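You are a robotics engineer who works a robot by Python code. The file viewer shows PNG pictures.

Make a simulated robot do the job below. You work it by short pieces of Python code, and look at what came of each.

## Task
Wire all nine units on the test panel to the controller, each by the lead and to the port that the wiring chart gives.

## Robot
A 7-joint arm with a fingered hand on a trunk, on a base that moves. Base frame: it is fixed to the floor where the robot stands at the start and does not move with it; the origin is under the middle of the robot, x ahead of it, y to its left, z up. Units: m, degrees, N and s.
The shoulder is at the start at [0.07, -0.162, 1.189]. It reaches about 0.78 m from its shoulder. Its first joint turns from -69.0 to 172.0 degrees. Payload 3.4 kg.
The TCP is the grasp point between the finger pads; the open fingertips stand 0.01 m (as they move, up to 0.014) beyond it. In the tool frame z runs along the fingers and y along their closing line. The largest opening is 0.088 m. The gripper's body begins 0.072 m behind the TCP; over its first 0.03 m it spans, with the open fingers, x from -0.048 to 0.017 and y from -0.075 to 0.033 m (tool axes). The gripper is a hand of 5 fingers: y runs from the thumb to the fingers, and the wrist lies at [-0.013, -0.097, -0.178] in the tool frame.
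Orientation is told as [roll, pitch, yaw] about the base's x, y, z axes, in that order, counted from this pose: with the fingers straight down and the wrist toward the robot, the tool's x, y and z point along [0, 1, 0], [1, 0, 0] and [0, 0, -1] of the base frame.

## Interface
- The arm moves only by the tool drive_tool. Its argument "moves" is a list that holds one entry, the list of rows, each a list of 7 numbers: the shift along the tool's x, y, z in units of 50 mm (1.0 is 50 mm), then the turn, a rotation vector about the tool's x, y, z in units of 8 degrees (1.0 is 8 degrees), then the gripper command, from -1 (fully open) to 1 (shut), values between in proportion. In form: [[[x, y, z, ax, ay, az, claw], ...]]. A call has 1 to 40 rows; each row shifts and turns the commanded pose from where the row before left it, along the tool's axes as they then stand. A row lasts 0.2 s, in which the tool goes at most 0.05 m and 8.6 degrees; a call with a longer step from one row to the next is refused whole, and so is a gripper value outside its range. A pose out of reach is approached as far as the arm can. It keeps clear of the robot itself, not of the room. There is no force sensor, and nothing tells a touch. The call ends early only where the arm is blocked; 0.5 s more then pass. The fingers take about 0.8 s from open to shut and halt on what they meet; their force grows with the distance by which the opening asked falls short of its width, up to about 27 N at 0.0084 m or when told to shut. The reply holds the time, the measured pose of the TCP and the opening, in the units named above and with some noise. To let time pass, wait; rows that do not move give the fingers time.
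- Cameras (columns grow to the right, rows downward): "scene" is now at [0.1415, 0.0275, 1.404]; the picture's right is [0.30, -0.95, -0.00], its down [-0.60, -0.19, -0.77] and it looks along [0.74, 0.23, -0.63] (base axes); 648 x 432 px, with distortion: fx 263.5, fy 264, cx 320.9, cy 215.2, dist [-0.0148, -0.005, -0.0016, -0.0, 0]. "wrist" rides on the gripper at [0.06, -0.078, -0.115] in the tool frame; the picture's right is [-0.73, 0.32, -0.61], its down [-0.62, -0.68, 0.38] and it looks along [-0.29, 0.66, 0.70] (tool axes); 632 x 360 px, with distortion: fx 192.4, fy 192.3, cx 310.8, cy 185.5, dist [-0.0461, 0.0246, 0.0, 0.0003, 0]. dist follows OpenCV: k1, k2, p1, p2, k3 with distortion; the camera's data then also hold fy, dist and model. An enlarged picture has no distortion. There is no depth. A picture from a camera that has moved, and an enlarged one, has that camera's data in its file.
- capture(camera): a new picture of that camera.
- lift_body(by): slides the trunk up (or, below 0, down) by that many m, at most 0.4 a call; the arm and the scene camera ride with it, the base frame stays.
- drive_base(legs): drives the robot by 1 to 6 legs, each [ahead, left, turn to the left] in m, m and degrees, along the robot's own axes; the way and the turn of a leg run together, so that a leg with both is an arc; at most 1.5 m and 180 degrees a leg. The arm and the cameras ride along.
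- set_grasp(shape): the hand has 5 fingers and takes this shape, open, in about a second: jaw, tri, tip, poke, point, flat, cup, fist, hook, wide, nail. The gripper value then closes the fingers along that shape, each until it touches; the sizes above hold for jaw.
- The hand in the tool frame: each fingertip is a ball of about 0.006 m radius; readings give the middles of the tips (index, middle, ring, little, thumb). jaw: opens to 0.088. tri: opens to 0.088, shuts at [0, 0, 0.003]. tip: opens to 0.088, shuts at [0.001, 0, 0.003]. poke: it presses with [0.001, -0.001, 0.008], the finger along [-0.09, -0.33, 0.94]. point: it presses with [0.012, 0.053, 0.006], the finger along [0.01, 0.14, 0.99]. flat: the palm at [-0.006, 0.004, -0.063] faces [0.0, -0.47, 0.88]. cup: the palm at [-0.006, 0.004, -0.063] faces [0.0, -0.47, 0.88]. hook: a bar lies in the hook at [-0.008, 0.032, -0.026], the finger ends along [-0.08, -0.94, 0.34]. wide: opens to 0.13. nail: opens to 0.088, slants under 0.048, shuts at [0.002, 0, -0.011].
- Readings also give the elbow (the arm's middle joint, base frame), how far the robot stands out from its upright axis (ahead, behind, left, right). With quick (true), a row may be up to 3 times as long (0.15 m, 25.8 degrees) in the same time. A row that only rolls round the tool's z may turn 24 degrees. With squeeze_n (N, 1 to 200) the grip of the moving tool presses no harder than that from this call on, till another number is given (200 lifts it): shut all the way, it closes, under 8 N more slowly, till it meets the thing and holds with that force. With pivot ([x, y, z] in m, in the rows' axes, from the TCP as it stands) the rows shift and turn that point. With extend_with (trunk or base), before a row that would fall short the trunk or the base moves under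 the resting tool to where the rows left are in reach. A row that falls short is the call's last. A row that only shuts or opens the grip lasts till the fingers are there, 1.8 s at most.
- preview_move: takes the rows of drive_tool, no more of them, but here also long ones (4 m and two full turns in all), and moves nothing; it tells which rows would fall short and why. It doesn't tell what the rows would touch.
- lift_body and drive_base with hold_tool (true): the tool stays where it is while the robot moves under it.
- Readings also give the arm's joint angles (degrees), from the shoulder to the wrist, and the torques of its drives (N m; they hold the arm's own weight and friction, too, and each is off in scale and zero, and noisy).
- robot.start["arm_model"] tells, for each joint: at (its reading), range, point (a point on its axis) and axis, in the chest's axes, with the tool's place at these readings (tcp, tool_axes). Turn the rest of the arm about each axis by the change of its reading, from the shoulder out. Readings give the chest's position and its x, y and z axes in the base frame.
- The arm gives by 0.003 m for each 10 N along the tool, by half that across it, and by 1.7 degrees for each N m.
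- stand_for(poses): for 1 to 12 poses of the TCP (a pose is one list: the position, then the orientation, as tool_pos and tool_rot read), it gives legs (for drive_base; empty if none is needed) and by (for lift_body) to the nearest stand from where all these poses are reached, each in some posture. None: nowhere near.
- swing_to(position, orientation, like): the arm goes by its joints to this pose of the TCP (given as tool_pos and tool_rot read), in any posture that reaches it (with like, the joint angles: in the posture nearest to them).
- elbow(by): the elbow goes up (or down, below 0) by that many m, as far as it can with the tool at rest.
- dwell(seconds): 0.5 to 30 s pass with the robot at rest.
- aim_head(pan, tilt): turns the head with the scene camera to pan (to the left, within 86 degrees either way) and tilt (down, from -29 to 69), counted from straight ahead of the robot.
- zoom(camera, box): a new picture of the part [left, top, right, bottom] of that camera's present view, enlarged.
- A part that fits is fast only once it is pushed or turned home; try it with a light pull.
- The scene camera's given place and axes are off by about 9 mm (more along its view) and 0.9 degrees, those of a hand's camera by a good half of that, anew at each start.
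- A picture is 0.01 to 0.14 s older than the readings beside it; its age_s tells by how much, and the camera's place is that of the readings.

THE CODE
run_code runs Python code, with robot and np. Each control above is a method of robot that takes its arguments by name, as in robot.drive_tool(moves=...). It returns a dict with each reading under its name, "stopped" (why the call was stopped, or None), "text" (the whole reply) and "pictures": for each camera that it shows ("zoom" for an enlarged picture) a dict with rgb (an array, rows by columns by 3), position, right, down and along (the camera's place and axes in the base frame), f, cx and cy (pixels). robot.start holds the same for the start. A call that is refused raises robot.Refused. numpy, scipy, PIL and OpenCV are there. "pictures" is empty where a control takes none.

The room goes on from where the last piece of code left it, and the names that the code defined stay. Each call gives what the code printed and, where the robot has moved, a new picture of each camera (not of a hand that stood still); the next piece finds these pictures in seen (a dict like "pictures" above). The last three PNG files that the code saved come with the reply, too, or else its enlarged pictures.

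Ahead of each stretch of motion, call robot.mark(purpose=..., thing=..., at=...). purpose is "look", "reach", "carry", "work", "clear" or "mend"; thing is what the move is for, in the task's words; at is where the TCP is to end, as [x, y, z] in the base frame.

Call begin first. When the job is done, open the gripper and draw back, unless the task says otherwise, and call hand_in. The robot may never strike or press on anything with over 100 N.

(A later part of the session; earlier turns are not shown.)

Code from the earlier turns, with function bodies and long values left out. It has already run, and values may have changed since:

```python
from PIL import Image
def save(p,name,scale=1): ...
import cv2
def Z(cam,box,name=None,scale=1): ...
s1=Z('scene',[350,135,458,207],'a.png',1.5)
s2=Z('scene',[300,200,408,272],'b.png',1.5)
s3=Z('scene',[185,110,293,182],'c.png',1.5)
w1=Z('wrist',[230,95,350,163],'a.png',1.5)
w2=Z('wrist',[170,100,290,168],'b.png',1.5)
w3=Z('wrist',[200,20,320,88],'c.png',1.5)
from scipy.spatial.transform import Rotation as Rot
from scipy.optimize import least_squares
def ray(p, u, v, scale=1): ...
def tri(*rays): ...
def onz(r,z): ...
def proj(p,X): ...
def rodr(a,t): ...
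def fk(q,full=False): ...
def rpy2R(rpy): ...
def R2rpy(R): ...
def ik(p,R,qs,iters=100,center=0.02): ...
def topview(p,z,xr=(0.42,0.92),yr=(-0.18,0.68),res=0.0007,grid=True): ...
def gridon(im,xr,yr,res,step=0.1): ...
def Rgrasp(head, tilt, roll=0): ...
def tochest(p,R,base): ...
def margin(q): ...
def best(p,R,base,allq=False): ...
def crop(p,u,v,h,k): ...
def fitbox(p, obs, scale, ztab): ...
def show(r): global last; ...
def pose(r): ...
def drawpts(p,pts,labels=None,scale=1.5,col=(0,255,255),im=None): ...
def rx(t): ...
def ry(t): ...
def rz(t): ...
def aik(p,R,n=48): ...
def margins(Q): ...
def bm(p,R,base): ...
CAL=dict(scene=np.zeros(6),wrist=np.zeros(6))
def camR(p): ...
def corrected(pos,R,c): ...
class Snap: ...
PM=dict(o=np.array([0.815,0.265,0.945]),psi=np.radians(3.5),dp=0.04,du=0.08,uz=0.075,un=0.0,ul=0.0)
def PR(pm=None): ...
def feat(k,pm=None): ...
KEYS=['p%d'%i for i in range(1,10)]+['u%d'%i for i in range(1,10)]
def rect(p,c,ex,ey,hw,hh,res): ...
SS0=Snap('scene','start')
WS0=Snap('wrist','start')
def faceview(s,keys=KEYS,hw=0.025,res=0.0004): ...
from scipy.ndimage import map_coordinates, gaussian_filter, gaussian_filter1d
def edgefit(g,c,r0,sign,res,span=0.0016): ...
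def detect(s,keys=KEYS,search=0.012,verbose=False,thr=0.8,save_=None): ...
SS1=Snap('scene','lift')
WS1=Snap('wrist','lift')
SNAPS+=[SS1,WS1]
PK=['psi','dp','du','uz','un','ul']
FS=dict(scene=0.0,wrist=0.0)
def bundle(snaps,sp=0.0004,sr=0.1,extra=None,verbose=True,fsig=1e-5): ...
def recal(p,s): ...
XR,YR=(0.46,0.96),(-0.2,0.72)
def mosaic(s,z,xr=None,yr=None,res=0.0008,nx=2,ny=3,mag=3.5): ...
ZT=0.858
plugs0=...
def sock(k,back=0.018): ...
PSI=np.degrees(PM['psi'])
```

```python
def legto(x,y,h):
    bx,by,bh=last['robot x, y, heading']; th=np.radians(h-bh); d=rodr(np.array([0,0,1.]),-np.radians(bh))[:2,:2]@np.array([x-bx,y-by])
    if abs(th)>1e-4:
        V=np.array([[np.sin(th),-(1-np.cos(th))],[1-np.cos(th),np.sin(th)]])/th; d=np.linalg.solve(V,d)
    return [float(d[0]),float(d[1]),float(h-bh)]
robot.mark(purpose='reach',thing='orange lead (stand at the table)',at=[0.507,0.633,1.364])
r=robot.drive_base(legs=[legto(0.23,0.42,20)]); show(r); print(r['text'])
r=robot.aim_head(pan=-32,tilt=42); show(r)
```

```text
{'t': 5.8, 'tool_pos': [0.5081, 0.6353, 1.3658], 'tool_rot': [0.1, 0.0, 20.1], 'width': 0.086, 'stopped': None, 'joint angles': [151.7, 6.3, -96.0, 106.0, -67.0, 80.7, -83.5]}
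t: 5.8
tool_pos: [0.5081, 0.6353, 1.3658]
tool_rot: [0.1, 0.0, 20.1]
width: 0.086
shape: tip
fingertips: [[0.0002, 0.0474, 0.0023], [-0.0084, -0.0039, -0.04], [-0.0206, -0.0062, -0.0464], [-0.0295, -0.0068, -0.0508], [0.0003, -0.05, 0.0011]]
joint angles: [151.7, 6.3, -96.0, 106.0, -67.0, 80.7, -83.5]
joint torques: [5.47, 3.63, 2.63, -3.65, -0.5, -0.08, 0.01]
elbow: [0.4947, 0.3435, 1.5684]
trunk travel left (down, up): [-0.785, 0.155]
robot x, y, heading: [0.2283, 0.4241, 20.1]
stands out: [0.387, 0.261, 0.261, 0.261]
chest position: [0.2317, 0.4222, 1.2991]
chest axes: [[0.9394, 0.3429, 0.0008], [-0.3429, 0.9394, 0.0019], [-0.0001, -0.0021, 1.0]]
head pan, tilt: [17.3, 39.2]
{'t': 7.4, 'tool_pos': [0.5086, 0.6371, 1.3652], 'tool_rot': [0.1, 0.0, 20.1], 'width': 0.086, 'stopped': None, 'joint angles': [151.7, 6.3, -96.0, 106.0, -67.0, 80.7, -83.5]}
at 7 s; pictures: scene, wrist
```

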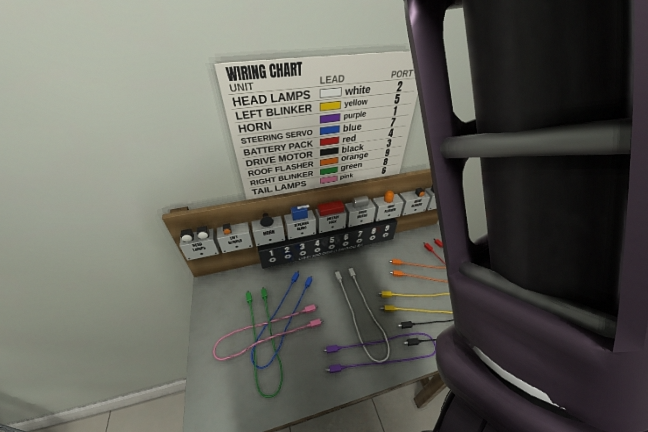

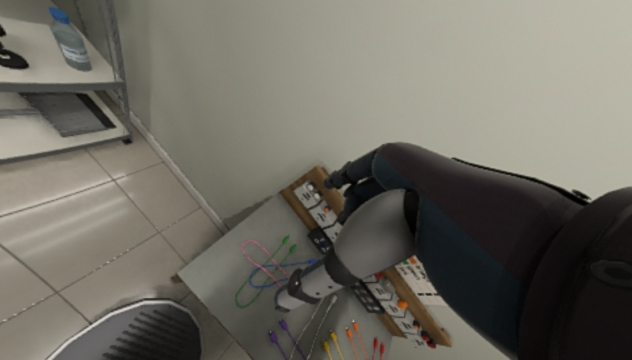

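```python
SS2=Snap('scene','stand1'); WS2=Snap('wrist','stand1'); print(detect(SS2,search=0.02),detect(WS2,search=0.02)); SNAPS+=[SS2,WS2]
SS2.sp=WS2.sp=0.002; SS2.sr=WS2.sr=0.2
bundle(SNAPS)
Z('scene',[205,45,435,205],'a.png',1.5)
P,R=pose(last); print(R.T@(WS2.pos0-P),'\n',R.T@WS2.R0)
```

```text
['p1', 'p2', 'p3', 'p4', 'p5', 'p6', 'p7', 'p8', 'p9', 'u1', 'u2', 'u3', 'u4', 'u5', 'u6', 'u7', 'u8'] ['p1', 'p2', 'p7', 'p8', 'p9', 'u1', 'u2', 'u3', 'u6', 'u7', 'u8', 'u9']
o [0.8665 0.2763 0.9095] +- [0.0036 0.003  0.0045] psi 3.7218627894081546 {'dp': 0.04394, 'du': 0.08592, 'uz': 0.08277, 'un': -0.00026, 'ul': -6e-05} [0.0001 0.0003 0.0003 0.0003 0.    ] cost 22.725189696330716
scene [1.2699 5.2555 2.3344] [-0.1051  0.3883  0.3077] +- [2.6334 3.0535 3.4129] [0.1899 0.1542 0.1325] 9.683759492765181e-09
wrist [ 0.7763 -2.6566  1.1616] [ 0.0772 -0.344  -0.1806] +- [2.5362 2.5354 3.5675] [0.17   0.1569 0.1575] 5.6063388393150404e-08
scene start 12 0.07 [-0.   0.  -0.1] [-0.01 -0.   -0.  ]
wrist start 17 0.16 [-0.  -0.1  0. ] [ 0.08 -0.02  0.03]
scene lift 11 0.03 [-0.   0.   0.1] [-0.   -0.    0.01]
wrist lift 17 0.19 [ 0.   0.1 -0. ] [-0.05 -0.02 -0.03]
scene stand1 17 0.06 [ 1.  -0.1  0.4] [ 0.02  0.04 -0.  ]
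wrist stand1 12 0.11 [-0.2 -0.8 -0.4] [-0.08  0.09 -0.06]
[ 0.0595 -0.0801 -0.1157] 
 [[-0.7267 -0.6234 -0.2887]
 [ 0.324  -0.6815  0.6562]
 [-0.6058  0.3833  0.6972]]
at 7 s; pictures: a.png
```

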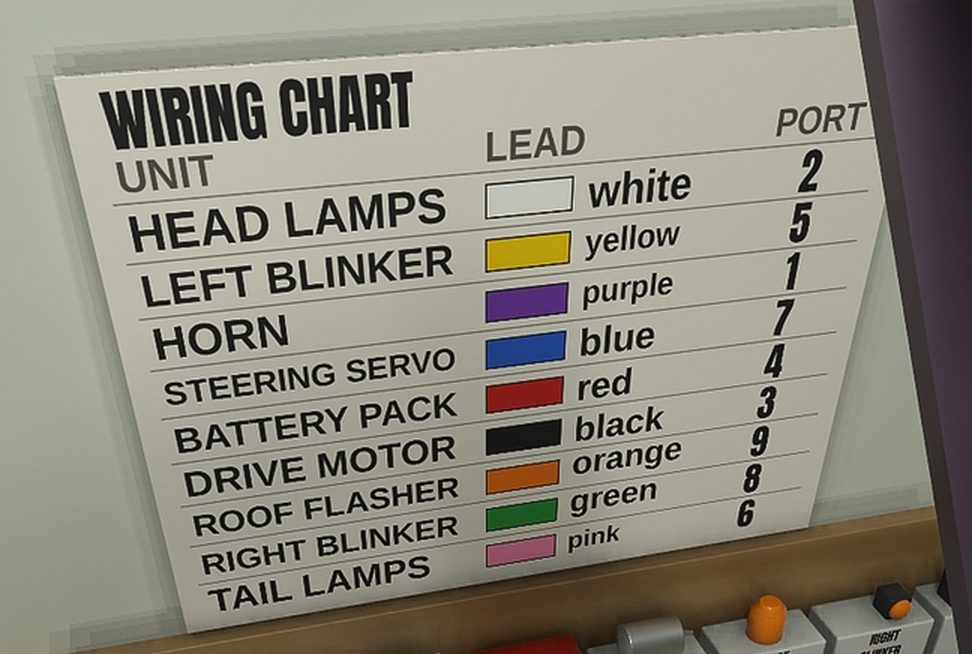

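```python
from scipy.spatial import ConvexHull
DIM=dict(L=0.026,W=0.012,H=0.012,pl=0.010,pr=0.003,rl=0.011,r1=0.0044,r2=0.0027,er=0.0009)
def fib(n):
    i=np.arange(n)+0.5; z=1-2*i/n; a=np.pi*(1+5**0.5)*i; return np.c_[z,np.sqrt(1-z*z)*np.cos(a),np.sqrt(1-z*z)*np.sin(a)]
SPH=fib(300); SPH2=fib(900); CIR=np.c_[np.zeros(72),np.cos(np.arange(72)*np.pi/36),np.sin(np.arange(72)*np.pi/36)]
SG=np.array([[a,b,c] for a in(-1,1) for b in(-1,1) for c in(-1,1)])
def parts(D):
    h=np.array([D['L'],D['W'],D['H']])/2-D['er']; ex=np.array([1.,0,0])
    body=((SG*h)[:,None]+D['er']*SPH[None]).reshape(-1,3)
    pin=np.vstack([ex*D['L']/2+D['pr']*CIR,ex*(D['L']/2+D['pl']-D['pr'])+D['pr']*SPH2[SPH2[:,0]>-0.05]])
    rel=np.vstack([-ex*D['L']/2+D['r1']*CIR,-ex*(D['L']/2+D['rl'])+D['r2']*CIR])
    return [body,pin,rel]
def hulls(p,c,R,D):
    out=[]
    for X in parts(D):
        uv=proj(p,c+X@R.T); h=ConvexHull(uv).vertices; out.append((h,uv[h]))
    return out
def silh(p,c,R,D,step=0.0006):
    H=hulls(p,c,R,D); pxm=p['f']/((c-p['position'])@p['along']); S=[]
    for k,(h,uv) in enumerate(H):
        e=np.roll(uv,-1,0)-uv; l=np.linalg.norm(e,axis=1); cs=np.r_[0,np.cumsum(l)]
        for s in np.arange(0,cs[-1],step*pxm):
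            i=np.searchsorted(cs,s,'right')-1; t=(s-cs[i])/l[i]; q=uv[i]+t*e[i]; n=np.array([e[i,1],-e[i,0]])/l[i]
            if any(cv2.pointPolygonTest(H[j][1].astype(np.float32),(float(q[0]),float(q[1])),True)>-0.0004*pxm for j in range(3) if j!=k): continue
            if k==2 and l[i]<0.004*pxm: continue
            S.append((k,h[i],h[(i+1)%len(h)],t,*q,*n))
    return np.array(S),pxm
def edges(p,S,pxm,rng,occl=None):
    im=p['rgb'].astype(np.float32); Hh,Ww=im.shape[:2]; rr=np.arange(-rng*pxm-2,rng*pxm+2.01,0.25); q=S[:,4:6]; n=S[:,6:8]; tn=np.c_[-n[:,1],n[:,0]]
    V=0
    for o in (-1.5,0,1.5):
        uv=(q+o*tn)[:,None]+rr[None,:,None]*n[:,None]; V=V+cv2.remap(np.sqrt(im+8)*16,uv[...,0].astype(np.float32),uv[...,1].astype(np.float32),cv2.INTER_LINEAR,borderMode=cv2.BORDER_REPLICATE)/3
    G=np.linalg.norm(gaussian_filter1d(V,3.0,axis=1,order=1,mode='nearest'),axis=2)*4
    W=G*np.exp(-0.5*(rr/(rng*pxm*0.9))**2); j=W.argmax(1); out=np.zeros(len(S)); st=G[np.arange(len(S)),j]
    for i in range(len(S)):
        a=j[i]
        while 0<a<len(rr)-1 and max(G[i,a-1],G[i,a+1])>G[i,a]: a+=1 if G[i,a+1]>G[i,a-1] else -1
        out[i]=rr[a]
        if a in(0,len(rr)-1): st[i]=0
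        else: out[i]+=0.125*(G[i,a-1]-G[i,a+1])/(G[i,a-1]-2*G[i,a]+G[i,a+1]-1e-9)
    ok=(st>3.0)&(q>3).all(1)&(q[:,0]<Ww-4)&(q[:,1]<Hh-4)
    if occl is not None: ok&=~occl(p,q)
    return out,ok
def fitplug(views,posefn,x0,rngs=(0.002,0.0012,0.0008,0.0005,0.0005),prior=None,dimfn=None,occl=None,xs=0.001):
    x=np.array(x0,float); dimfn=dimfn or (lambda x:DIM)
    for rng in rngs:
        c,R=posefn(x); D=dimfn(x); M=[]
        for p in views:
            S,pxm=silh(p,c,R,D); d,ok=edges(p,S,pxm,rng,occl); M.append((p,S[ok],d[ok],pxm,len(S)))
        def res(x,pr=True):
            c,R=posefn(x); PT=parts(dimfn(x)); off=np.r_[0,np.cumsum([len(a) for a in PT])]; PT=np.vstack(PT); out=[]
            for p,S,d,pxm,_ in M:
                o=off[S[:,0].astype(int)]; X=PT[o+S[:,1].astype(int)]*(1-S[:,3:4])+PT[o+S[:,2].astype(int)]*S[:,3:4]
                out.append((((proj(p,c+X@R.T)-S[:,4:6])*S[:,6:8]).sum(1)-d)/0.5)
            if not pr: return out
            e=np.concatenate(out); k=max(1.0,rng*M[0][3]/0.5/5); e=np.sign(e)*k*np.sqrt(np.log1p((e/k)**2))
            return np.r_[e,prior(x)] if prior else e
        x=least_squares(res,x,x_scale=xs,max_nfev=25).x
    E=res(x,False); q=[(int((np.abs(e)<2).sum()),m[4]) for e,m in zip(E,M)]
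    return x,q
def overlay(p,c,R,size=420,half=0.036,D=None,extra=None):
    pxm=p['f']/((c-p['position'])@p['along']); uv=proj(p,c)[0]; k=size/(2*half*pxm)
    A=np.array([[k,0,size/2-k*uv[0]],[0,k,size/2-k*uv[1]]]); im=cv2.warpAffine(p['rgb'],A,(size,size),flags=cv2.INTER_CUBIC)
    S,_=silh(p,c,R,D or DIM,0.001)
    for q in S[:,4:6]:
        w=A@np.r_[q,1]; cv2.circle(im,(int(round(w[0])),int(round(w[1]))),1,(0,255,255),-1)
    if extra is not None:
        for q in proj(p,extra):
            w=A@np.r_[q,1]; cv2.drawMarker(im,(int(round(w[0])),int(round(w[1]))),(255,0,255),cv2.MARKER_CROSS,8,1)
    return im
Rzd=lambda h: rodr(np.array([0,0,1.]),np.radians(h))
def vtile(s,c):
    try: return s.tile(c+0.024*SG*[1,1,0.3],3)
    except AssertionError: return None
SS0.tiles+=[s1,s2,s3]; WS0.tiles+=[w1,w2,w3]
rows=[]
for nm,g in dict(y1=(0.712,0.163,77),y2=(0.67,0.172,78),o1=(0.809,0.088,72),o2=(0.769,0.104,68)).items():
    c=np.array([g[0],g[1],0.862]); V=[v for v in (vtile(s,c) for s in (SS0,WS0,SS2)) if v is not None]
    ims=[]
    for v in V:
        x,q=fitplug([v],lambda x:(np.array([x[0],x[1],0.864]),Rzd(x[2]*1000)),[g[0]-0.005,g[1],g[2]/1000],rngs=(0.005,0.004,0.003,0.002,0.001,0.001)); print(nm,x,q)
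        ims.append(overlay(v,np.array([x[0],x[1],0.864]),Rzd(x[2]*1000),300))
    rows.append(np.hstack(ims+[np.zeros((300,300,3),np.uint8)]*(3-len(ims))))
Image.fromarray(np.vstack(rows)).save('a.png')
```

```text
y1 [0.707  0.1607 0.0767] [(124, 171)]
y1 [0.7059 0.1607 0.077 ] [(123, 185)]
y1 [0.7068 0.1628 0.0763] [(116, 181)]
y2 [0.6662 0.1702 0.0757] [(119, 170)]
y2 [0.6661 0.1723 0.0764] [(126, 180)]
o1 [0.8028 0.0887 0.0678] [(146, 170)]
o1 [0.8011 0.088  0.0678] [(162, 183)]
o1 [0.8027 0.0912 0.0709] [(129, 184)]
o2 [0.7629 0.103  0.0682] [(142, 169)]
o2 [0.7631 0.1054 0.0708] [(125, 183)]
at 7 s; pictures: a.png
```

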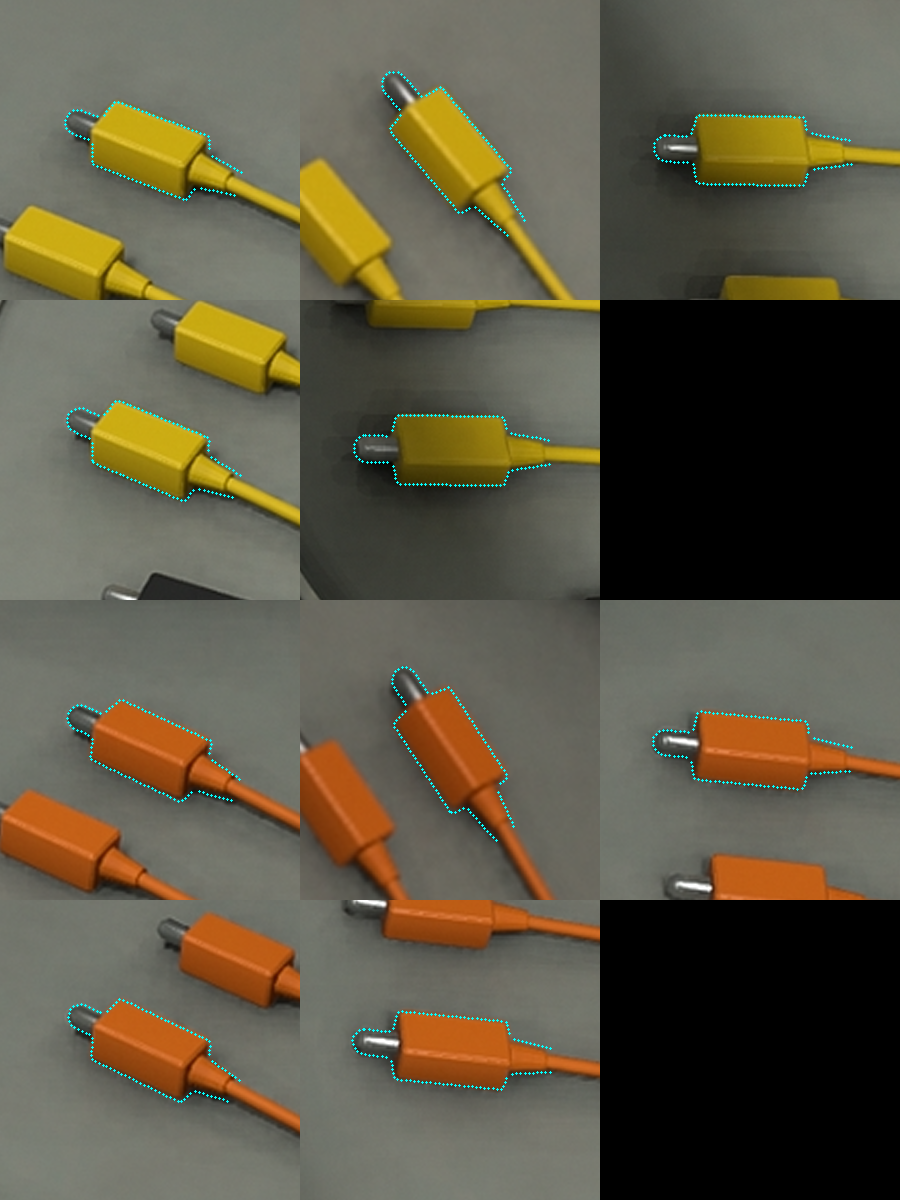

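```python
def localize(s,sp=0.001,sr=0.2,verbose=True,sig=0.00025):
    s.over=None; o0,R0_=s.pose(); F=np.array([feat(k) for k in s.obs]); U=np.array(list(s.obs.values()))
    def res(d):
        o,R=corrected(o0,R0_,d); c=(F-o)@R
        return np.r_[(c[:,:2]/c[:,2:]-U).ravel()/sig,d[:3]/sp,d[3:]/np.radians(sr)]
    r=least_squares(res,np.zeros(6),x_scale=0.001,loss='soft_l1',f_scale=2); s.over=corrected(o0,R0_,r.x)
    if verbose: print('loc',s.cam,len(F),'rms mrad %.2f'%(np.sqrt((res(r.x)[:-6]**2).mean())*sig*1e3),'dpos',np.round((s.over[0]-o0)*1e3,1),'drot',np.round(np.degrees(R0_@r.x[3:]),2))
for s in SNAPS: localize(s,getattr(s,'sp',0.0005),0.15)
DIM.update(rl=0.010,r1=0.004,r2=0.0024)
for nm,g in dict(y1=(0.707,0.162,77),y2=(0.666,0.171,76),o1=(0.8027,0.09,69),o2=(0.763,0.104,69)).items():
    c=np.array([g[0],g[1],0.864]); V=[v for v in (vtile(s,c) for s in (SS0,WS0,SS2)) if v is not None]
    x,q=fitplug(V,lambda x:(x[:3],Rzd(x[3]*1000)),[g[0],g[1],0.864,g[2]/1000],rngs=(0.002,0.002,0.001,0.001)); print(nm,x,q)

def slerp(Ra,Rb,t): return Ra@Rot.from_rotvec(t*Rot.from_matrix(Ra.T@Rb).as_rotvec()).as_matrix()
from scipy.interpolate import PchipInterpolator
def plan(P0,Ra,g0,wps,vmax=0.045,wmax=8.0,ease=True,vend=None):
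    """wps: list of (pos,R,grip). Smooth path through them; returns rows and the poses."""
    Ps=[np.array(P0)]+[np.array(w[0]) for w in wps]; Rs=[Ra]+[w[1] for w in wps]; Gs=[g0]+[w[2] for w in wps]
    seg=[max(np.linalg.norm(Ps[i+1]-Ps[i])/vmax,np.degrees(Rot.from_matrix(Rs[i].T@Rs[i+1]).magnitude())/wmax,1e-3) for i in range(len(wps))]
    T=np.r_[0,np.cumsum(seg)]; f=PchipInterpolator(T,np.array(Ps)) if len(wps)>1 else (lambda t:Ps[0]+np.outer(t/T[1],Ps[1]-Ps[0]))
    tt=np.linspace(0,T[-1],400); PP=f(tt)
    def RR(t):
        i=min(np.searchsorted(T,t,'right')-1,len(wps)-1); return slerp(Rs[i],Rs[i+1],(t-T[i])/seg[i])
    ii=np.minimum(np.searchsorted(T,(tt[1:]+tt[:-1])/2,'right')-1,len(wps)-1)
    wr=np.array([np.degrees(Rot.from_matrix(Rs[i].T@Rs[i+1]).magnitude())/seg[i] for i in range(len(wps))])
    ds=np.maximum(np.linalg.norm(np.diff(PP,axis=0),axis=1)/vmax,wr[ii]*np.diff(tt)/wmax)+1e-9; S=np.r_[0,np.cumsum(ds)]
    n=1
    while True:
        w=np.ones(n)
        if ease and n>=3: w[0]=0.55; w[-1]=0.4
        if ease and n>=6: w[-2]=0.75
        if w.sum()>=S[-1]: break
        n+=1
    ts=np.interp(np.cumsum(w)/w.sum()*S[-1],S,tt); rows=[]; poses=[]; p,R=Ps[0],Ra
    for t,pn in zip(ts,f(ts)):
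        Rn=RR(t); rows.append(list(R.T@(pn-p)/0.05)+list(np.degrees(Rot.from_matrix(R.T@Rn).as_rotvec())/8)+[float(np.interp(t,T,Gs))]); p,R=pn,Rn; poses.append((p,R))
    return [[round(float(v),5) for v in r] for r in rows],poses
GR=-1.0
def gw(w): return float(np.clip(1-2*w/0.088,-1,1))
def preview(wps,**k):
    rows,_=plan(*pose(last),GR,wps,**k); r=robot.preview_move(moves=[rows]); print(len(rows),'rows;',r['text'][:900]); return rows
TILT=35
Rg=Rgrasp(69,TILT); Pg=np.array([0.8027,0.09,0.869])
wp=[(np.array([0.62,0.33,1.16]),slerp(pose(last)[1],Rg,0.6),-0.5),(Pg+[-0.06,-0.02,0.13],Rg,gw(0.03))]
preview(wp); print(R2rpy(Rg))
```

```text
loc scene 12 rms mrad 0.07 dpos [-0.1  0.   0.1] drot [-0.  0.  0.]
loc wrist 17 rms mrad 0.16 dpos [ 0.1  0.  -0. ] drot [ 0.06 -0.05  0.03]
loc scene 11 rms mrad 0.03 dpos [ 0.1  0.  -0.1] drot [ 0.01  0.01 -0.01]
loc wrist 17 rms mrad 0.19 dpos [-0.1 -0.1  0. ] drot [-0.02  0.06 -0.  ]
loc scene 17 rms mrad 0.06 dpos [ 0.1 -1.1 -0.2] drot [-0.03 -0.02 -0.03]
loc wrist 12 rms mrad 0.12 dpos [-0.1  0.7  0.6] drot [-0.12 -0.02 -0.04]
y1 [0.7076 0.1612 0.8632 0.0766] [(133, 169), (141, 183), (138, 177)]
y2 [0.6666 0.1705 0.8634 0.0756] [(144, 168), (133, 178)]
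o1 [0.8034 0.0889 0.8633 0.07  ] [(138, 169), (143, 179), (143, 183)]
o2 [0.7639 0.1032 0.863  0.0702] [(137, 169), (149, 182)]
18 rows; would fall short: row 5, 6, 7, 8, 9, 10, 11, 12, 13, 14, 15, 16 (row 5: joint 4 at its end (1 is at the shoulder); short by 0.028 m and 2.0 degrees; another posture of the arm reaches the last pose; with extend_with the robot looks for a place from which the rows are in reach)
fingertips at the last pose, as now bent (base frame): [[0.787, 0.055, 0.999], [0.728, 0.044, 1.028], [0.72, 0.032, 1.026], [0.715, 0.023, 1.025], [0.695, 0.089, 0.999]]
[ 35.   0. -21.]
at 7 s; pictures: scene, wrist, 076_zoom.png
```

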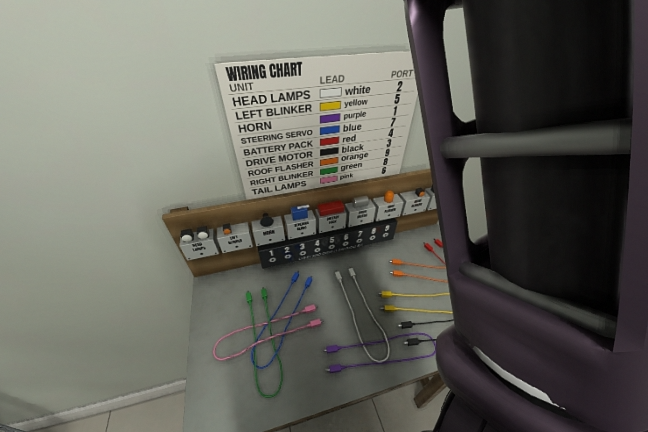

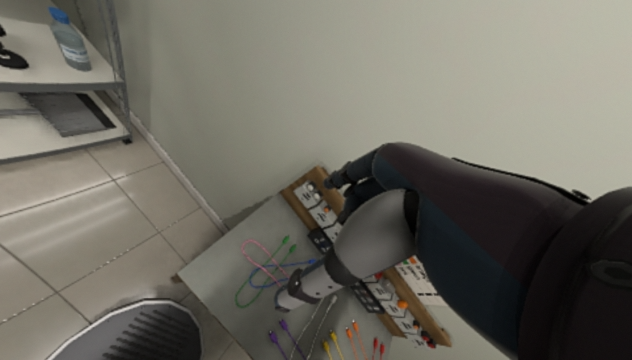

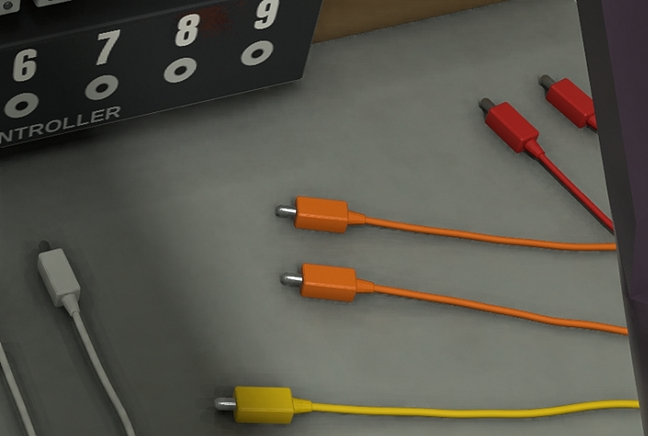

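```python
def base_now():
    c=last['chest position']; return (c[0],c[1],last['robot x, y, heading'][2],c[2])
def track(poses,q=None,base=None,verbose=True):
    q=np.array(last['joint angles']) if q is None else q; base=base or base_now(); out=[]
    for p,R in poses:
        Q,EL=aik(*tochest(p,R,base),n=120)
        if not len(Q): out.append(None); print('out of reach',p); continue
        m=margins(Q); c=np.abs(Q-q).sum(1)*0.5-np.minimum(m,30)*2; i=c.argmin(); q=Q[i]; out.append((m[i],q))
        if verbose: print(np.round(p,3),round(m[i]),np.round(q))
    return out
wp=[(np.array([0.70,0.44,1.14]),slerp(pose(last)[1],Rg,0.35),-0.5),(np.array([0.74,0.22,1.05]),slerp(pose(last)[1],Rg,0.75),0),(Pg+[-0.04,-0.01,0.12],Rg,gw(0.03))]
preview(wp); _=track(plan(*pose(last),GR,wp)[1])
```

```text
19 rows; every row is in reach
fingertips at the last pose, as now bent (base frame): [[0.807, 0.064, 0.989], [0.748, 0.053, 1.018], [0.74, 0.041, 1.016], [0.735, 0.032, 1.014], [0.715, 0.098, 0.989]]
[0.524 0.63  1.349] 11 [ 158.    7. -107.  110.  -64.   70.  -85.]
[0.552 0.614 1.32 ] 14 [ 156.   10. -111.  116.  -70.   65.  -81.]
[0.578 0.597 1.292] 17 [ 153.   14. -115.  122.  -78.   62.  -76.]
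[0.604 0.576 1.264] 18 [ 148.   19. -118.  126.  -87.   62.  -70.]
[0.628 0.554 1.237] 14 [ 145.   23. -123.  130.  -96.   60.  -66.]
[0.65  0.528 1.211] 11 [ 142.   28. -128.  133. -105.   59.  -63.]
[0.67  0.5   1.185] 8 [ 138.   35. -131.  136. -114.   60.  -61.]
[0.688 0.47  1.161] 7 [ 134.   43. -135.  137. -123.   60.  -62.]
[0.701 0.436 1.138] 6 [ 131.   51. -138.  138. -130.   60.  -63.]
[0.711 0.4   1.118] 6 [ 128.   63. -139.  138. -137.   60.  -67.]
[0.719 0.361 1.102] 6 [ 126.   74. -141.  138. -140.   57.  -73.]
[0.725 0.321 1.087] 1 [ 131.   85. -146.  136. -141.   53.  -81.]
[0.731 0.281 1.073] 12 [ 117.   95. -132.  132. -139.   49.  -90.]
[0.737 0.241 1.059] 15 [ 115.  102. -132.  127. -136.   42.  -98.]
[0.743 0.202 1.042] 23 [ 103.  104. -124.  121. -134.   32. -100.]
[0.749 0.163 1.026] 31 [  88.  103. -116.  113. -132.   21.  -99.]
[0.756 0.125 1.009] 30 [  85.  103. -117.  104. -120.   12. -108.]
[0.76  0.095 0.996] 27 [  84.  102. -120.   97.  -88.    6. -138.]
[0.763 0.08  0.989] 14 [ 100.  104. -132.   93.  -70.    9. -158.]
at 7 s; pictures: scene, wrist
```

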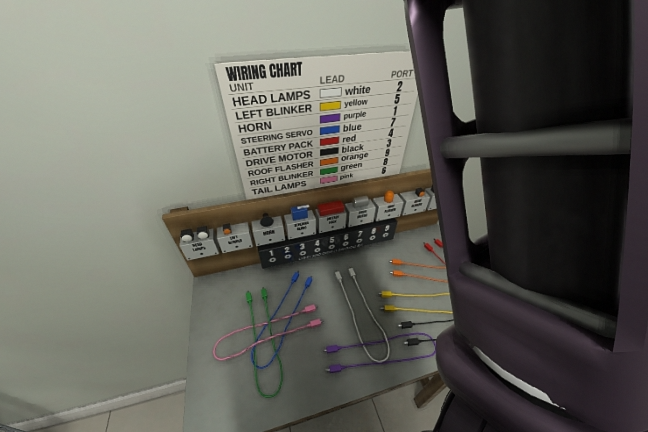

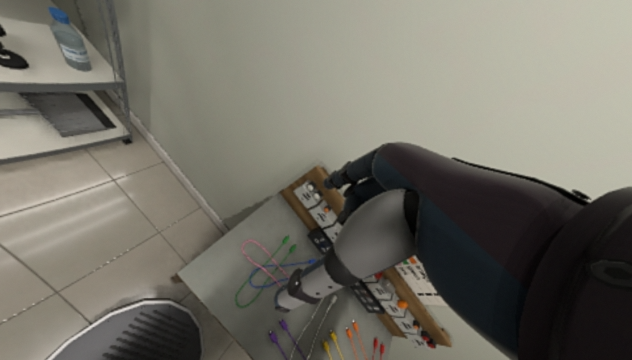

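```python
CMD=None
def go(wps,check=True,start=None,**k):
    global GR,CMD
    kw={a:k.pop(a) for a in ('squeeze_n','extend_with') if a in k}
    P,R=start or pose(last)
    rows,poses=plan(P,R,GR,wps,**k)
    if check:
        t=robot.preview_move(moves=[rows])['text']
        if 'every row is in reach' not in t: print('NOT MOVED:',t[:500]); raise RuntimeError('reach')
    r=robot.drive_tool(moves=[rows],**kw); GR=wps[-1][2]; CMD=(np.array(wps[-1][0]),wps[-1][1]); show(r)
    P,R=pose(r); print('   err mm',np.round((P-CMD[0])*1e3,1),'deg',np.round(np.degrees(Rot.from_matrix(R@CMD[1].T).as_rotvec()),2))
    return r
robot.mark(purpose='reach',thing='orange lead, far plug',at=list(map(float,Pg)))
go(wp[:1])
WS3=Snap('wrist','way1'); print(detect(WS3,search=0.012)); SNAPS.append(WS3)
go(wp[1:])
WS4=Snap('wrist','pre-o1'); SS4=Snap('scene','pre-o1'); print(detect(WS4,search=0.012),detect(SS4)); SNAPS+=[WS4,SS4]
for s in SNAPS: s.over=None
bundle(SNAPS)
for s in (WS3,WS4):
    P,R=pose(s.read); print(R.T@(s.pos0-P),np.degrees(Rot.from_matrix((pose(WS0.read)[1].T@WS0.R0).T@(R.T@s.R0)).as_rotvec()))
print(last['text']); save(WS3.full,'a.png')
```

```text
{'t': 10.3, 'tool_pos': [0.6988, 0.4407, 1.14], 'tool_rot': [12.1, -2.9, 6.0], 'width': 0.0699, 'stopped': None, 'joint angles': [123.7, 53.9, -128.0, 138.3, -128.6, 65.9, -67.7]}
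   err mm [-1.2  0.7  0. ] deg [-0.11 -0.02  0.19]
['p1', 'p2', 'p3', 'p8', 'p9', 'u1', 'u2', 'u3']
{'t': 13.7, 'tool_pos': [0.7594, 0.0796, 0.9896], 'tool_rot': [35.0, 0.1, -21.2], 'width': 0.0282, 'stopped': None, 'joint angles': [92.4, 102.7, -127.4, 94.3, -73.0, 6.5, -153.3]}
   err mm [-3.3 -0.4  0.6] deg [ 0.04  0.09 -0.2 ]
['p2', 'p3', 'p4', 'p5', 'p6', 'p7', 'p8', 'p9', 'u4', 'u5', 'u6', 'u7', 'u8', 'u9'] ['p1', 'p2', 'p3', 'p4', 'p5', 'p6', 'p7', 'p8', 'p9', 'u1', 'u2', 'u3', 'u4', 'u5', 'u6', 'u7', 'u8', 'u9']
o [0.8681 0.2773 0.9053] +- [0.0019 0.001  0.0018] psi 3.673613379061917 {'dp': 0.04395, 'du': 0.08593, 'uz': 0.08287, 'un': -0.0004, 'ul': -2e-05} [0.     0.0001 0.0001 0.0001 0.    ] cost 33.0465528812005
scene [0.5304 7.5747 6.3872] [-0.082   0.4199  0.3371] +- [1.2027 1.285  2.1196] [0.0978 0.0817 0.0738] -1.4701496124607637e-08
wrist [-2.915  -2.8928  4.3014] [ 0.09   -0.2703 -0.1871] +- [0.9463 0.8372 2.2914] [0.0816 0.0699 0.0757] 1.0069898727167691e-07
scene start 12 0.07 [-0.   0.  -0.1] [-0.01 -0.02 -0.01]
wrist start 17 0.17 [ 0.  -0.1  0.1] [ 0.04 -0.04  0.09]
scene lift 11 0.03 [-0.  0. -0.] [-0.01 -0.02  0.01]
wrist lift 17 0.19 [0.  0.1 0. ] [-0.08 -0.04  0.02]
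scene stand1 17 0.05 [ 0.2  0.2 -0. ] [0.03 0.03 0.01]
wrist stand1 12 0.12 [ 0.7 -0.5  0.4] [-0.08  0.08 -0.02]
wrist way1 8 0.15 [-0.1 -0.1 -0. ] [ 0.08  0.02 -0.03]
wrist pre-o1 14 0.11 [-0.1  0.  -0.1] [-0.02  0.02 -0.09]
scene pre-o1 18 0.06 [ 0.1 -0.   0.2] [0.01 0.04 0.01]
[ 0.0585 -0.0788 -0.1162] [-0.0904 -0.211   0.1038]
[ 0.0609 -0.0779 -0.1149] [ 0.0703 -0.145   0.2679]
t: 13.7
tool_pos: [0.7594, 0.0796, 0.9896]
tool_rot: [35.0, 0.1, -21.2]
width: 0.0282
shape: tip
fingertips: [[0.0006, 0.0212, 0.0036], [-0.0065, -0.0025, -0.0391], [-0.021, -0.0061, -0.0463], [-0.0297, -0.0069, -0.0523], [0.0003, -0.0212, 0.0034]]
joint angles: [92.4, 102.7, -127.4, 94.3, -73.0, 6.5, -153.3]
joint torques: [2.3, -1.08, 4.78, -0.14, 0.04, -0.53, -0.06]
elbow: [0.414, -0.006, 1.2811]
joints allow a turn about the tool's z of: [0.0, 0.0]
trunk travel left (down, up): [-0.785, 0.155]
robot x, y, heading: [0.2284, 0.4242, 20.1]
stands out: [0.408, 0.261, 0.261, 0.581]
chest position: [0.2306, 0.421, 1.2991]
chest axes: [[0.9393, 0.343, 0.0002], [-0.343, 0.9393, 0.0026], [0.0007, -0.0026, 1.0]]
head pan, tilt: [-32.0, 42.0]
at 14 s; pictures: scene, wrist, a.png
```

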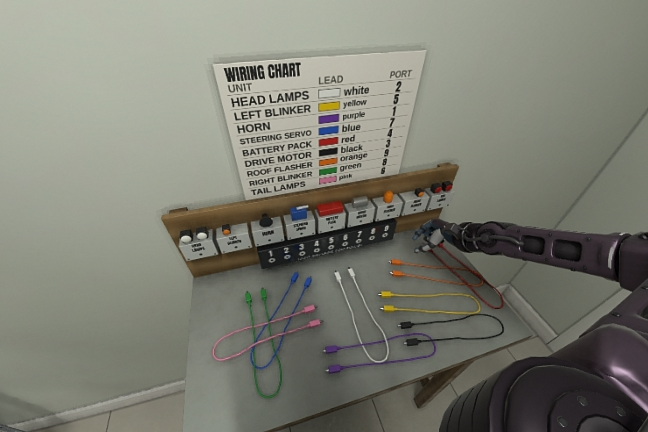

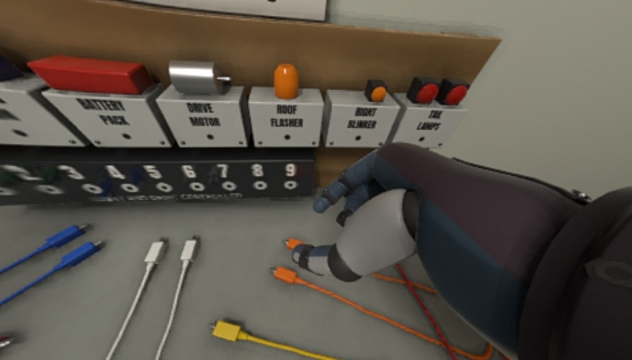

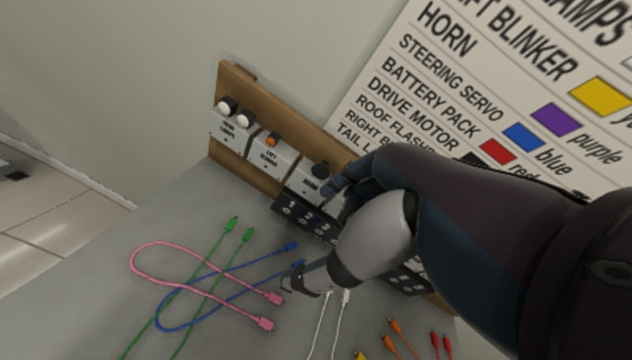

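```python
WALL=[WS0,WS1,WS2,WS3,WS4]
def handeye():
    global TC,RC
    ts=[];rs=[]
    for s in WALL:
        P,R=pose(s.read); ts.append(R.T@(s.pos0-P)); rs.append(R.T@s.R0)
    TC=np.clip(np.mean(ts,0),[0.0595,-0.0785,-0.1155],[0.0605,-0.0775,-0.1145]); RC=Rot.from_matrix(np.array(rs)).mean().as_matrix()
handeye(); print(TC,RC)
def toolpose(s):
    # true tool pose from the wrist camera's (localised) pose
    o,R=s.pose(); t,Rc=corrected(TC,RC,CAL['wrist']); Rt=R@Rc.T; return o-Rt@t,Rt
for s in SNAPS: localize(s,getattr(s,'sp',0.0005),0.15,verbose=False)
P,R=toolpose(WS4); print(P,R2rpy(R))
def balls(p,P,R,ft,size=600,half=0.04,r=0.006,c=None):
    c=P if c is None else c
    pxm=p['f']/((c-p['position'])@p['along']); uv=proj(p,c)[0]; k=size/(2*half*pxm)
    A=np.array([[k,0,size/2-k*uv[0]],[0,k,size/2-k*uv[1]]]); im=cv2.warpAffine(p['rgb'],A,(size,size),flags=cv2.INTER_CUBIC)
    im=np.clip(255*(im/255.)**0.6,0,255).astype(np.uint8)
    for f in np.array(ft)[[0,4]]:
        q=proj(p,P+R@f+r*SPH2); q=q[ConvexHull(q).vertices]
        for a in q[::2]:
            w=A@np.r_[a,1]; cv2.circle(im,(int(round(w[0])),int(round(w[1]))),1,(0,255,255),-1)
    return im
Image.fromarray(np.hstack([balls(WS4.tile(P+0.03*SG@R.T*1,2,4),P,R,last['fingertips']),balls(SS4.tile(P+0.03*SG,2),P,R,last['fingertips'])])).save('a.png')
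ims=[]
for nm,g in dict(y1=(0.7076,0.161,76.6),o2=(0.764,0.103,70),w1=(0.793,0.276,3),w2=(0.796,0.234,3)).items():
    c=np.array([g[0]+0.001,g[1]+0.001,0.859]); V=[v for v in (vtile(s,c) for s in (SS0,WS4,SS4)) if v is not None]
    x,q=fitplug(V,lambda x:(x[:3],Rzd(x[3]*1000)),[*c,g[2]/1000],rngs=(0.004,0.003,0.002,0.002,0.001,0.0006)); print(nm,x,q)
    ims.append(np.vstack([overlay(v,x[:3],Rzd(x[3]*1000),300,0.03) for v in V[-2:]]))
Image.fromarray(np.hstack(ims)).save('b.png')
```

```text
[ 0.0598 -0.0785 -0.1155] [[-0.7258 -0.6235 -0.2907]
 [ 0.3227 -0.6817  0.6566]
 [-0.6075  0.3827  0.696 ]]
[0.7604 0.0807 0.9898] [ 35.0518   0.1023 -21.2359]
y1 [0.7088 0.1622 0.8593 0.0764] [(138, 169), (49, 177), (127, 177)]
o2 [0.7649 0.1045 0.8594 0.0701] [(133, 168), (102, 177), (143, 182)]
w1 [0.7938 0.2752 0.8593 0.0043] [(102, 120), (114, 191), (118, 152)]
w2 [0.7967 0.2332 0.8589 0.0036] [(101, 119), (98, 178), (122, 154)]
at 14 s; pictures: a.png, b.png
```

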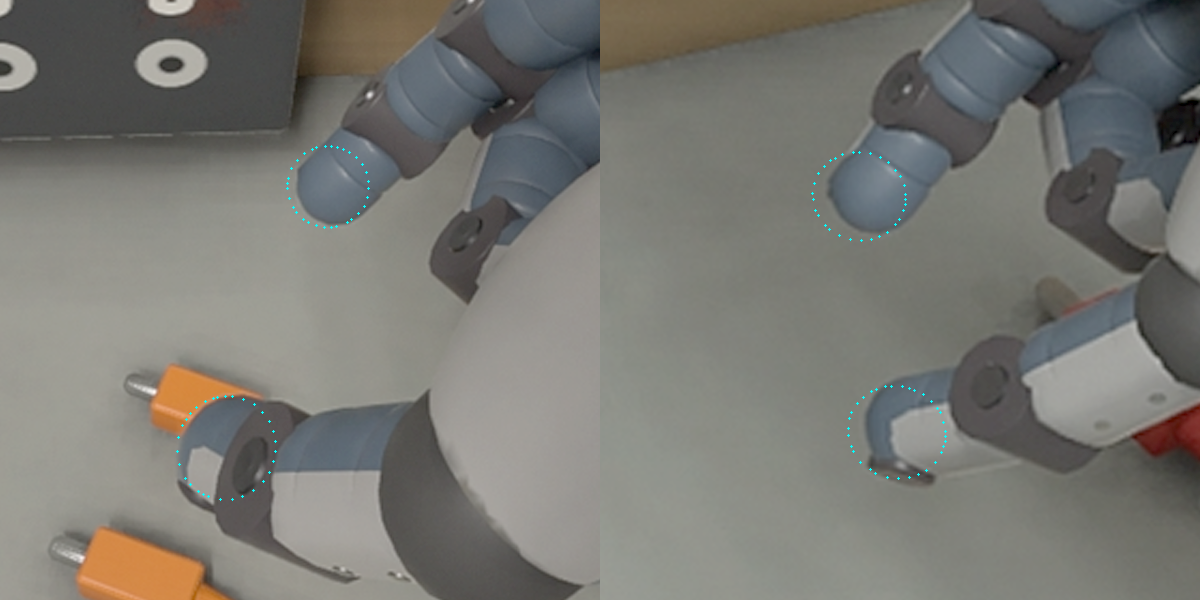

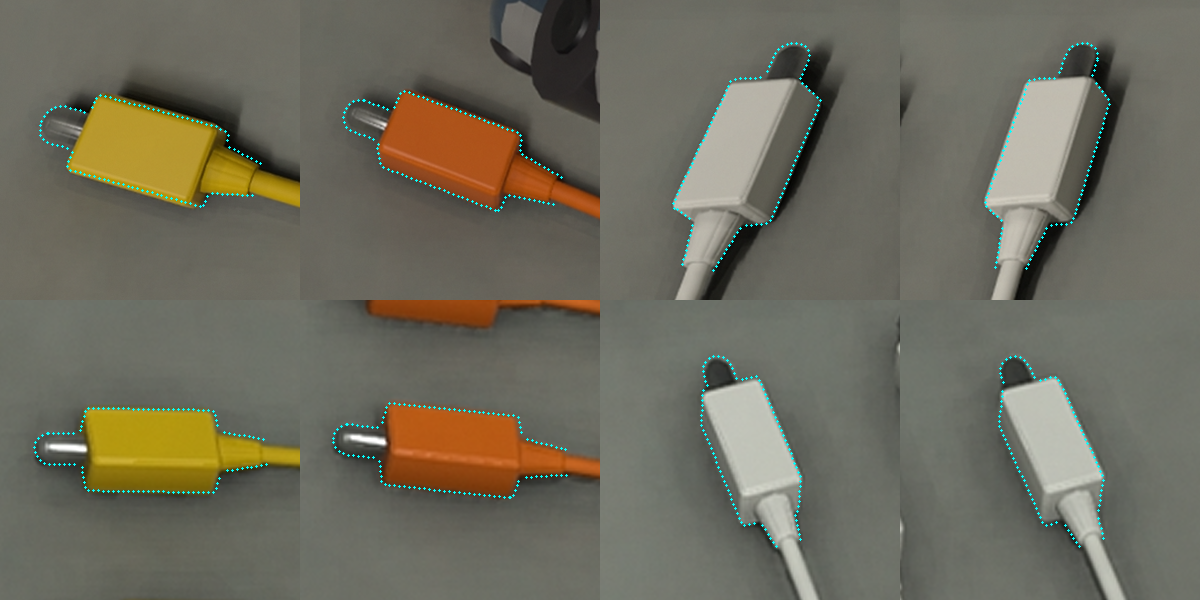

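```python
ZT=0.8532; ZA=ZT+0.006
BALL=np.array([0.0,0,0.0034])
def plug_on_table(snaps,g,rngs=(0.004,0.003,0.002,0.001,0.0006),name=None,free=False):
    c=np.array([g[0],g[1],ZA]); V=[v for v in (vtile(s,c) for s in snaps) if v is not None]
    if free:
        pf=lambda x:(x[:3],Rzd(x[3]*1000)); x0=[*c,g[2]/1000]
    else:
        pf=lambda x:(np.array([x[0],x[1],ZA]),Rzd(x[2]*1000)); x0=[g[0],g[1],g[2]/1000]
    x,q=fitplug(V,pf,x0,rngs=rngs); c,R=pf(x); print('plug',c,round(x[-1]*1000,1),q)
    im=np.hstack([overlay(v,c,R,400,0.03) for v in V])
    if name: Image.fromarray(im).save(name)
    return c,x[-1]*1000
def grasp_pose(c,h,back=0.003,up=0.0018,tilt=None,skew=0):
    R=Rgrasp(h+skew,tilt or TILT); return np.array(c)+Rzd(h)@[-back,0,up]-R@BALL,R
c,h=plug_on_table([SS4,SS0],(0.8045,0.09,70))
Pg,Rg=grasp_pose(c,h)
go([(Pg+[-0.004,0,0.05],Rg,gw(0.028)),(Pg+[0,0,0.018],Rg,gw(0.028))],start=toolpose(WS4),vmax=0.035)
def look(name,scene=True,search=0.005,quiet=False):
    global WS,SS
    WS=Snap('wrist',name); detect(WS,search=search); WALL.append(WS)
    if len(WS.obs)>=3: localize(WS,0.0006,0.15,not quiet); SNAPS.append(WS)
    else: print('wrist: few features',list(WS.obs))
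    if scene:
        SS=Snap('scene',name); detect(SS,search=search)
        if len(SS.obs)>=3: localize(SS,0.0006,0.1,not quiet); SNAPS.append(SS)
    P,R=toolpose(WS); print('tool',P,np.round(R2rpy(R),2),'reading-true mm',np.round((pose(last)[0]-P)*1e3,1),'cmd-true',np.round((CMD[0]-P)*1e3,1))
    return P,R
P,R=look('o1 above')
c2,h2=plug_on_table([WS,SS],(c[0],c[1],h),rngs=(0.002,0.001,0.0006),name='b.png',free=True)
Image.fromarray(np.hstack([balls(WS.tile(P+0.03*SG,2,4),P,R,last['fingertips']),balls(SS.tile(P+0.03*SG,2),P,R,last['fingertips'])])).save('a.png')
```

```text
plug [0.8048 0.0901 0.8592] 70.3 [(159, 184), (135, 169)]
NOT MOVED: would fall short: row 2, 3, 4, 5 (row 2: joint 3, 7 at its end (1 is at the shoulder); short by 0.019 m and 0.0 degrees; another posture of the arm reaches the last pose; with extend_with the robot looks for a place from which the rows are in reach)
fingertips at the last pose, as now bent (base frame): [[0.825, 0.079, 0.878], [0.792, 0.059, 0.909], [0.784, 0.045, 0.908], [0.779, 0.035, 0.907], [0.784, 0.093, 0.879]]
Traceback (most recent call last):
  File "code25", line 18, in <module>
    go([(Pg+[-0.004,0,0.05],Rg,gw(0.028)),(Pg+[0,0,0.018],Rg,gw(0.028))],start=toolpose(WS4),vmax=0.035)
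    ~~^^^^^^^^^^^^^^^^^^^^^^^^^^^^^^^^^^^^^^^^^^^^^^^^^^^^^^^^^^^^^^^^^^^^^^^^^^^^^^^^^^^^^^^^^^^^^^^^^^
  File "code23", line 10, in go
    if 'every row is in reach' not in t: print('NOT MOVED:',t[:500]); raise RuntimeError('reach')
                                                                      ^^^^^^^^^^^^^^^^^^^^^^^^^^^
RuntimeError: reach
at 14 s; pictures: scene, wrist, 120_zoom.png
```

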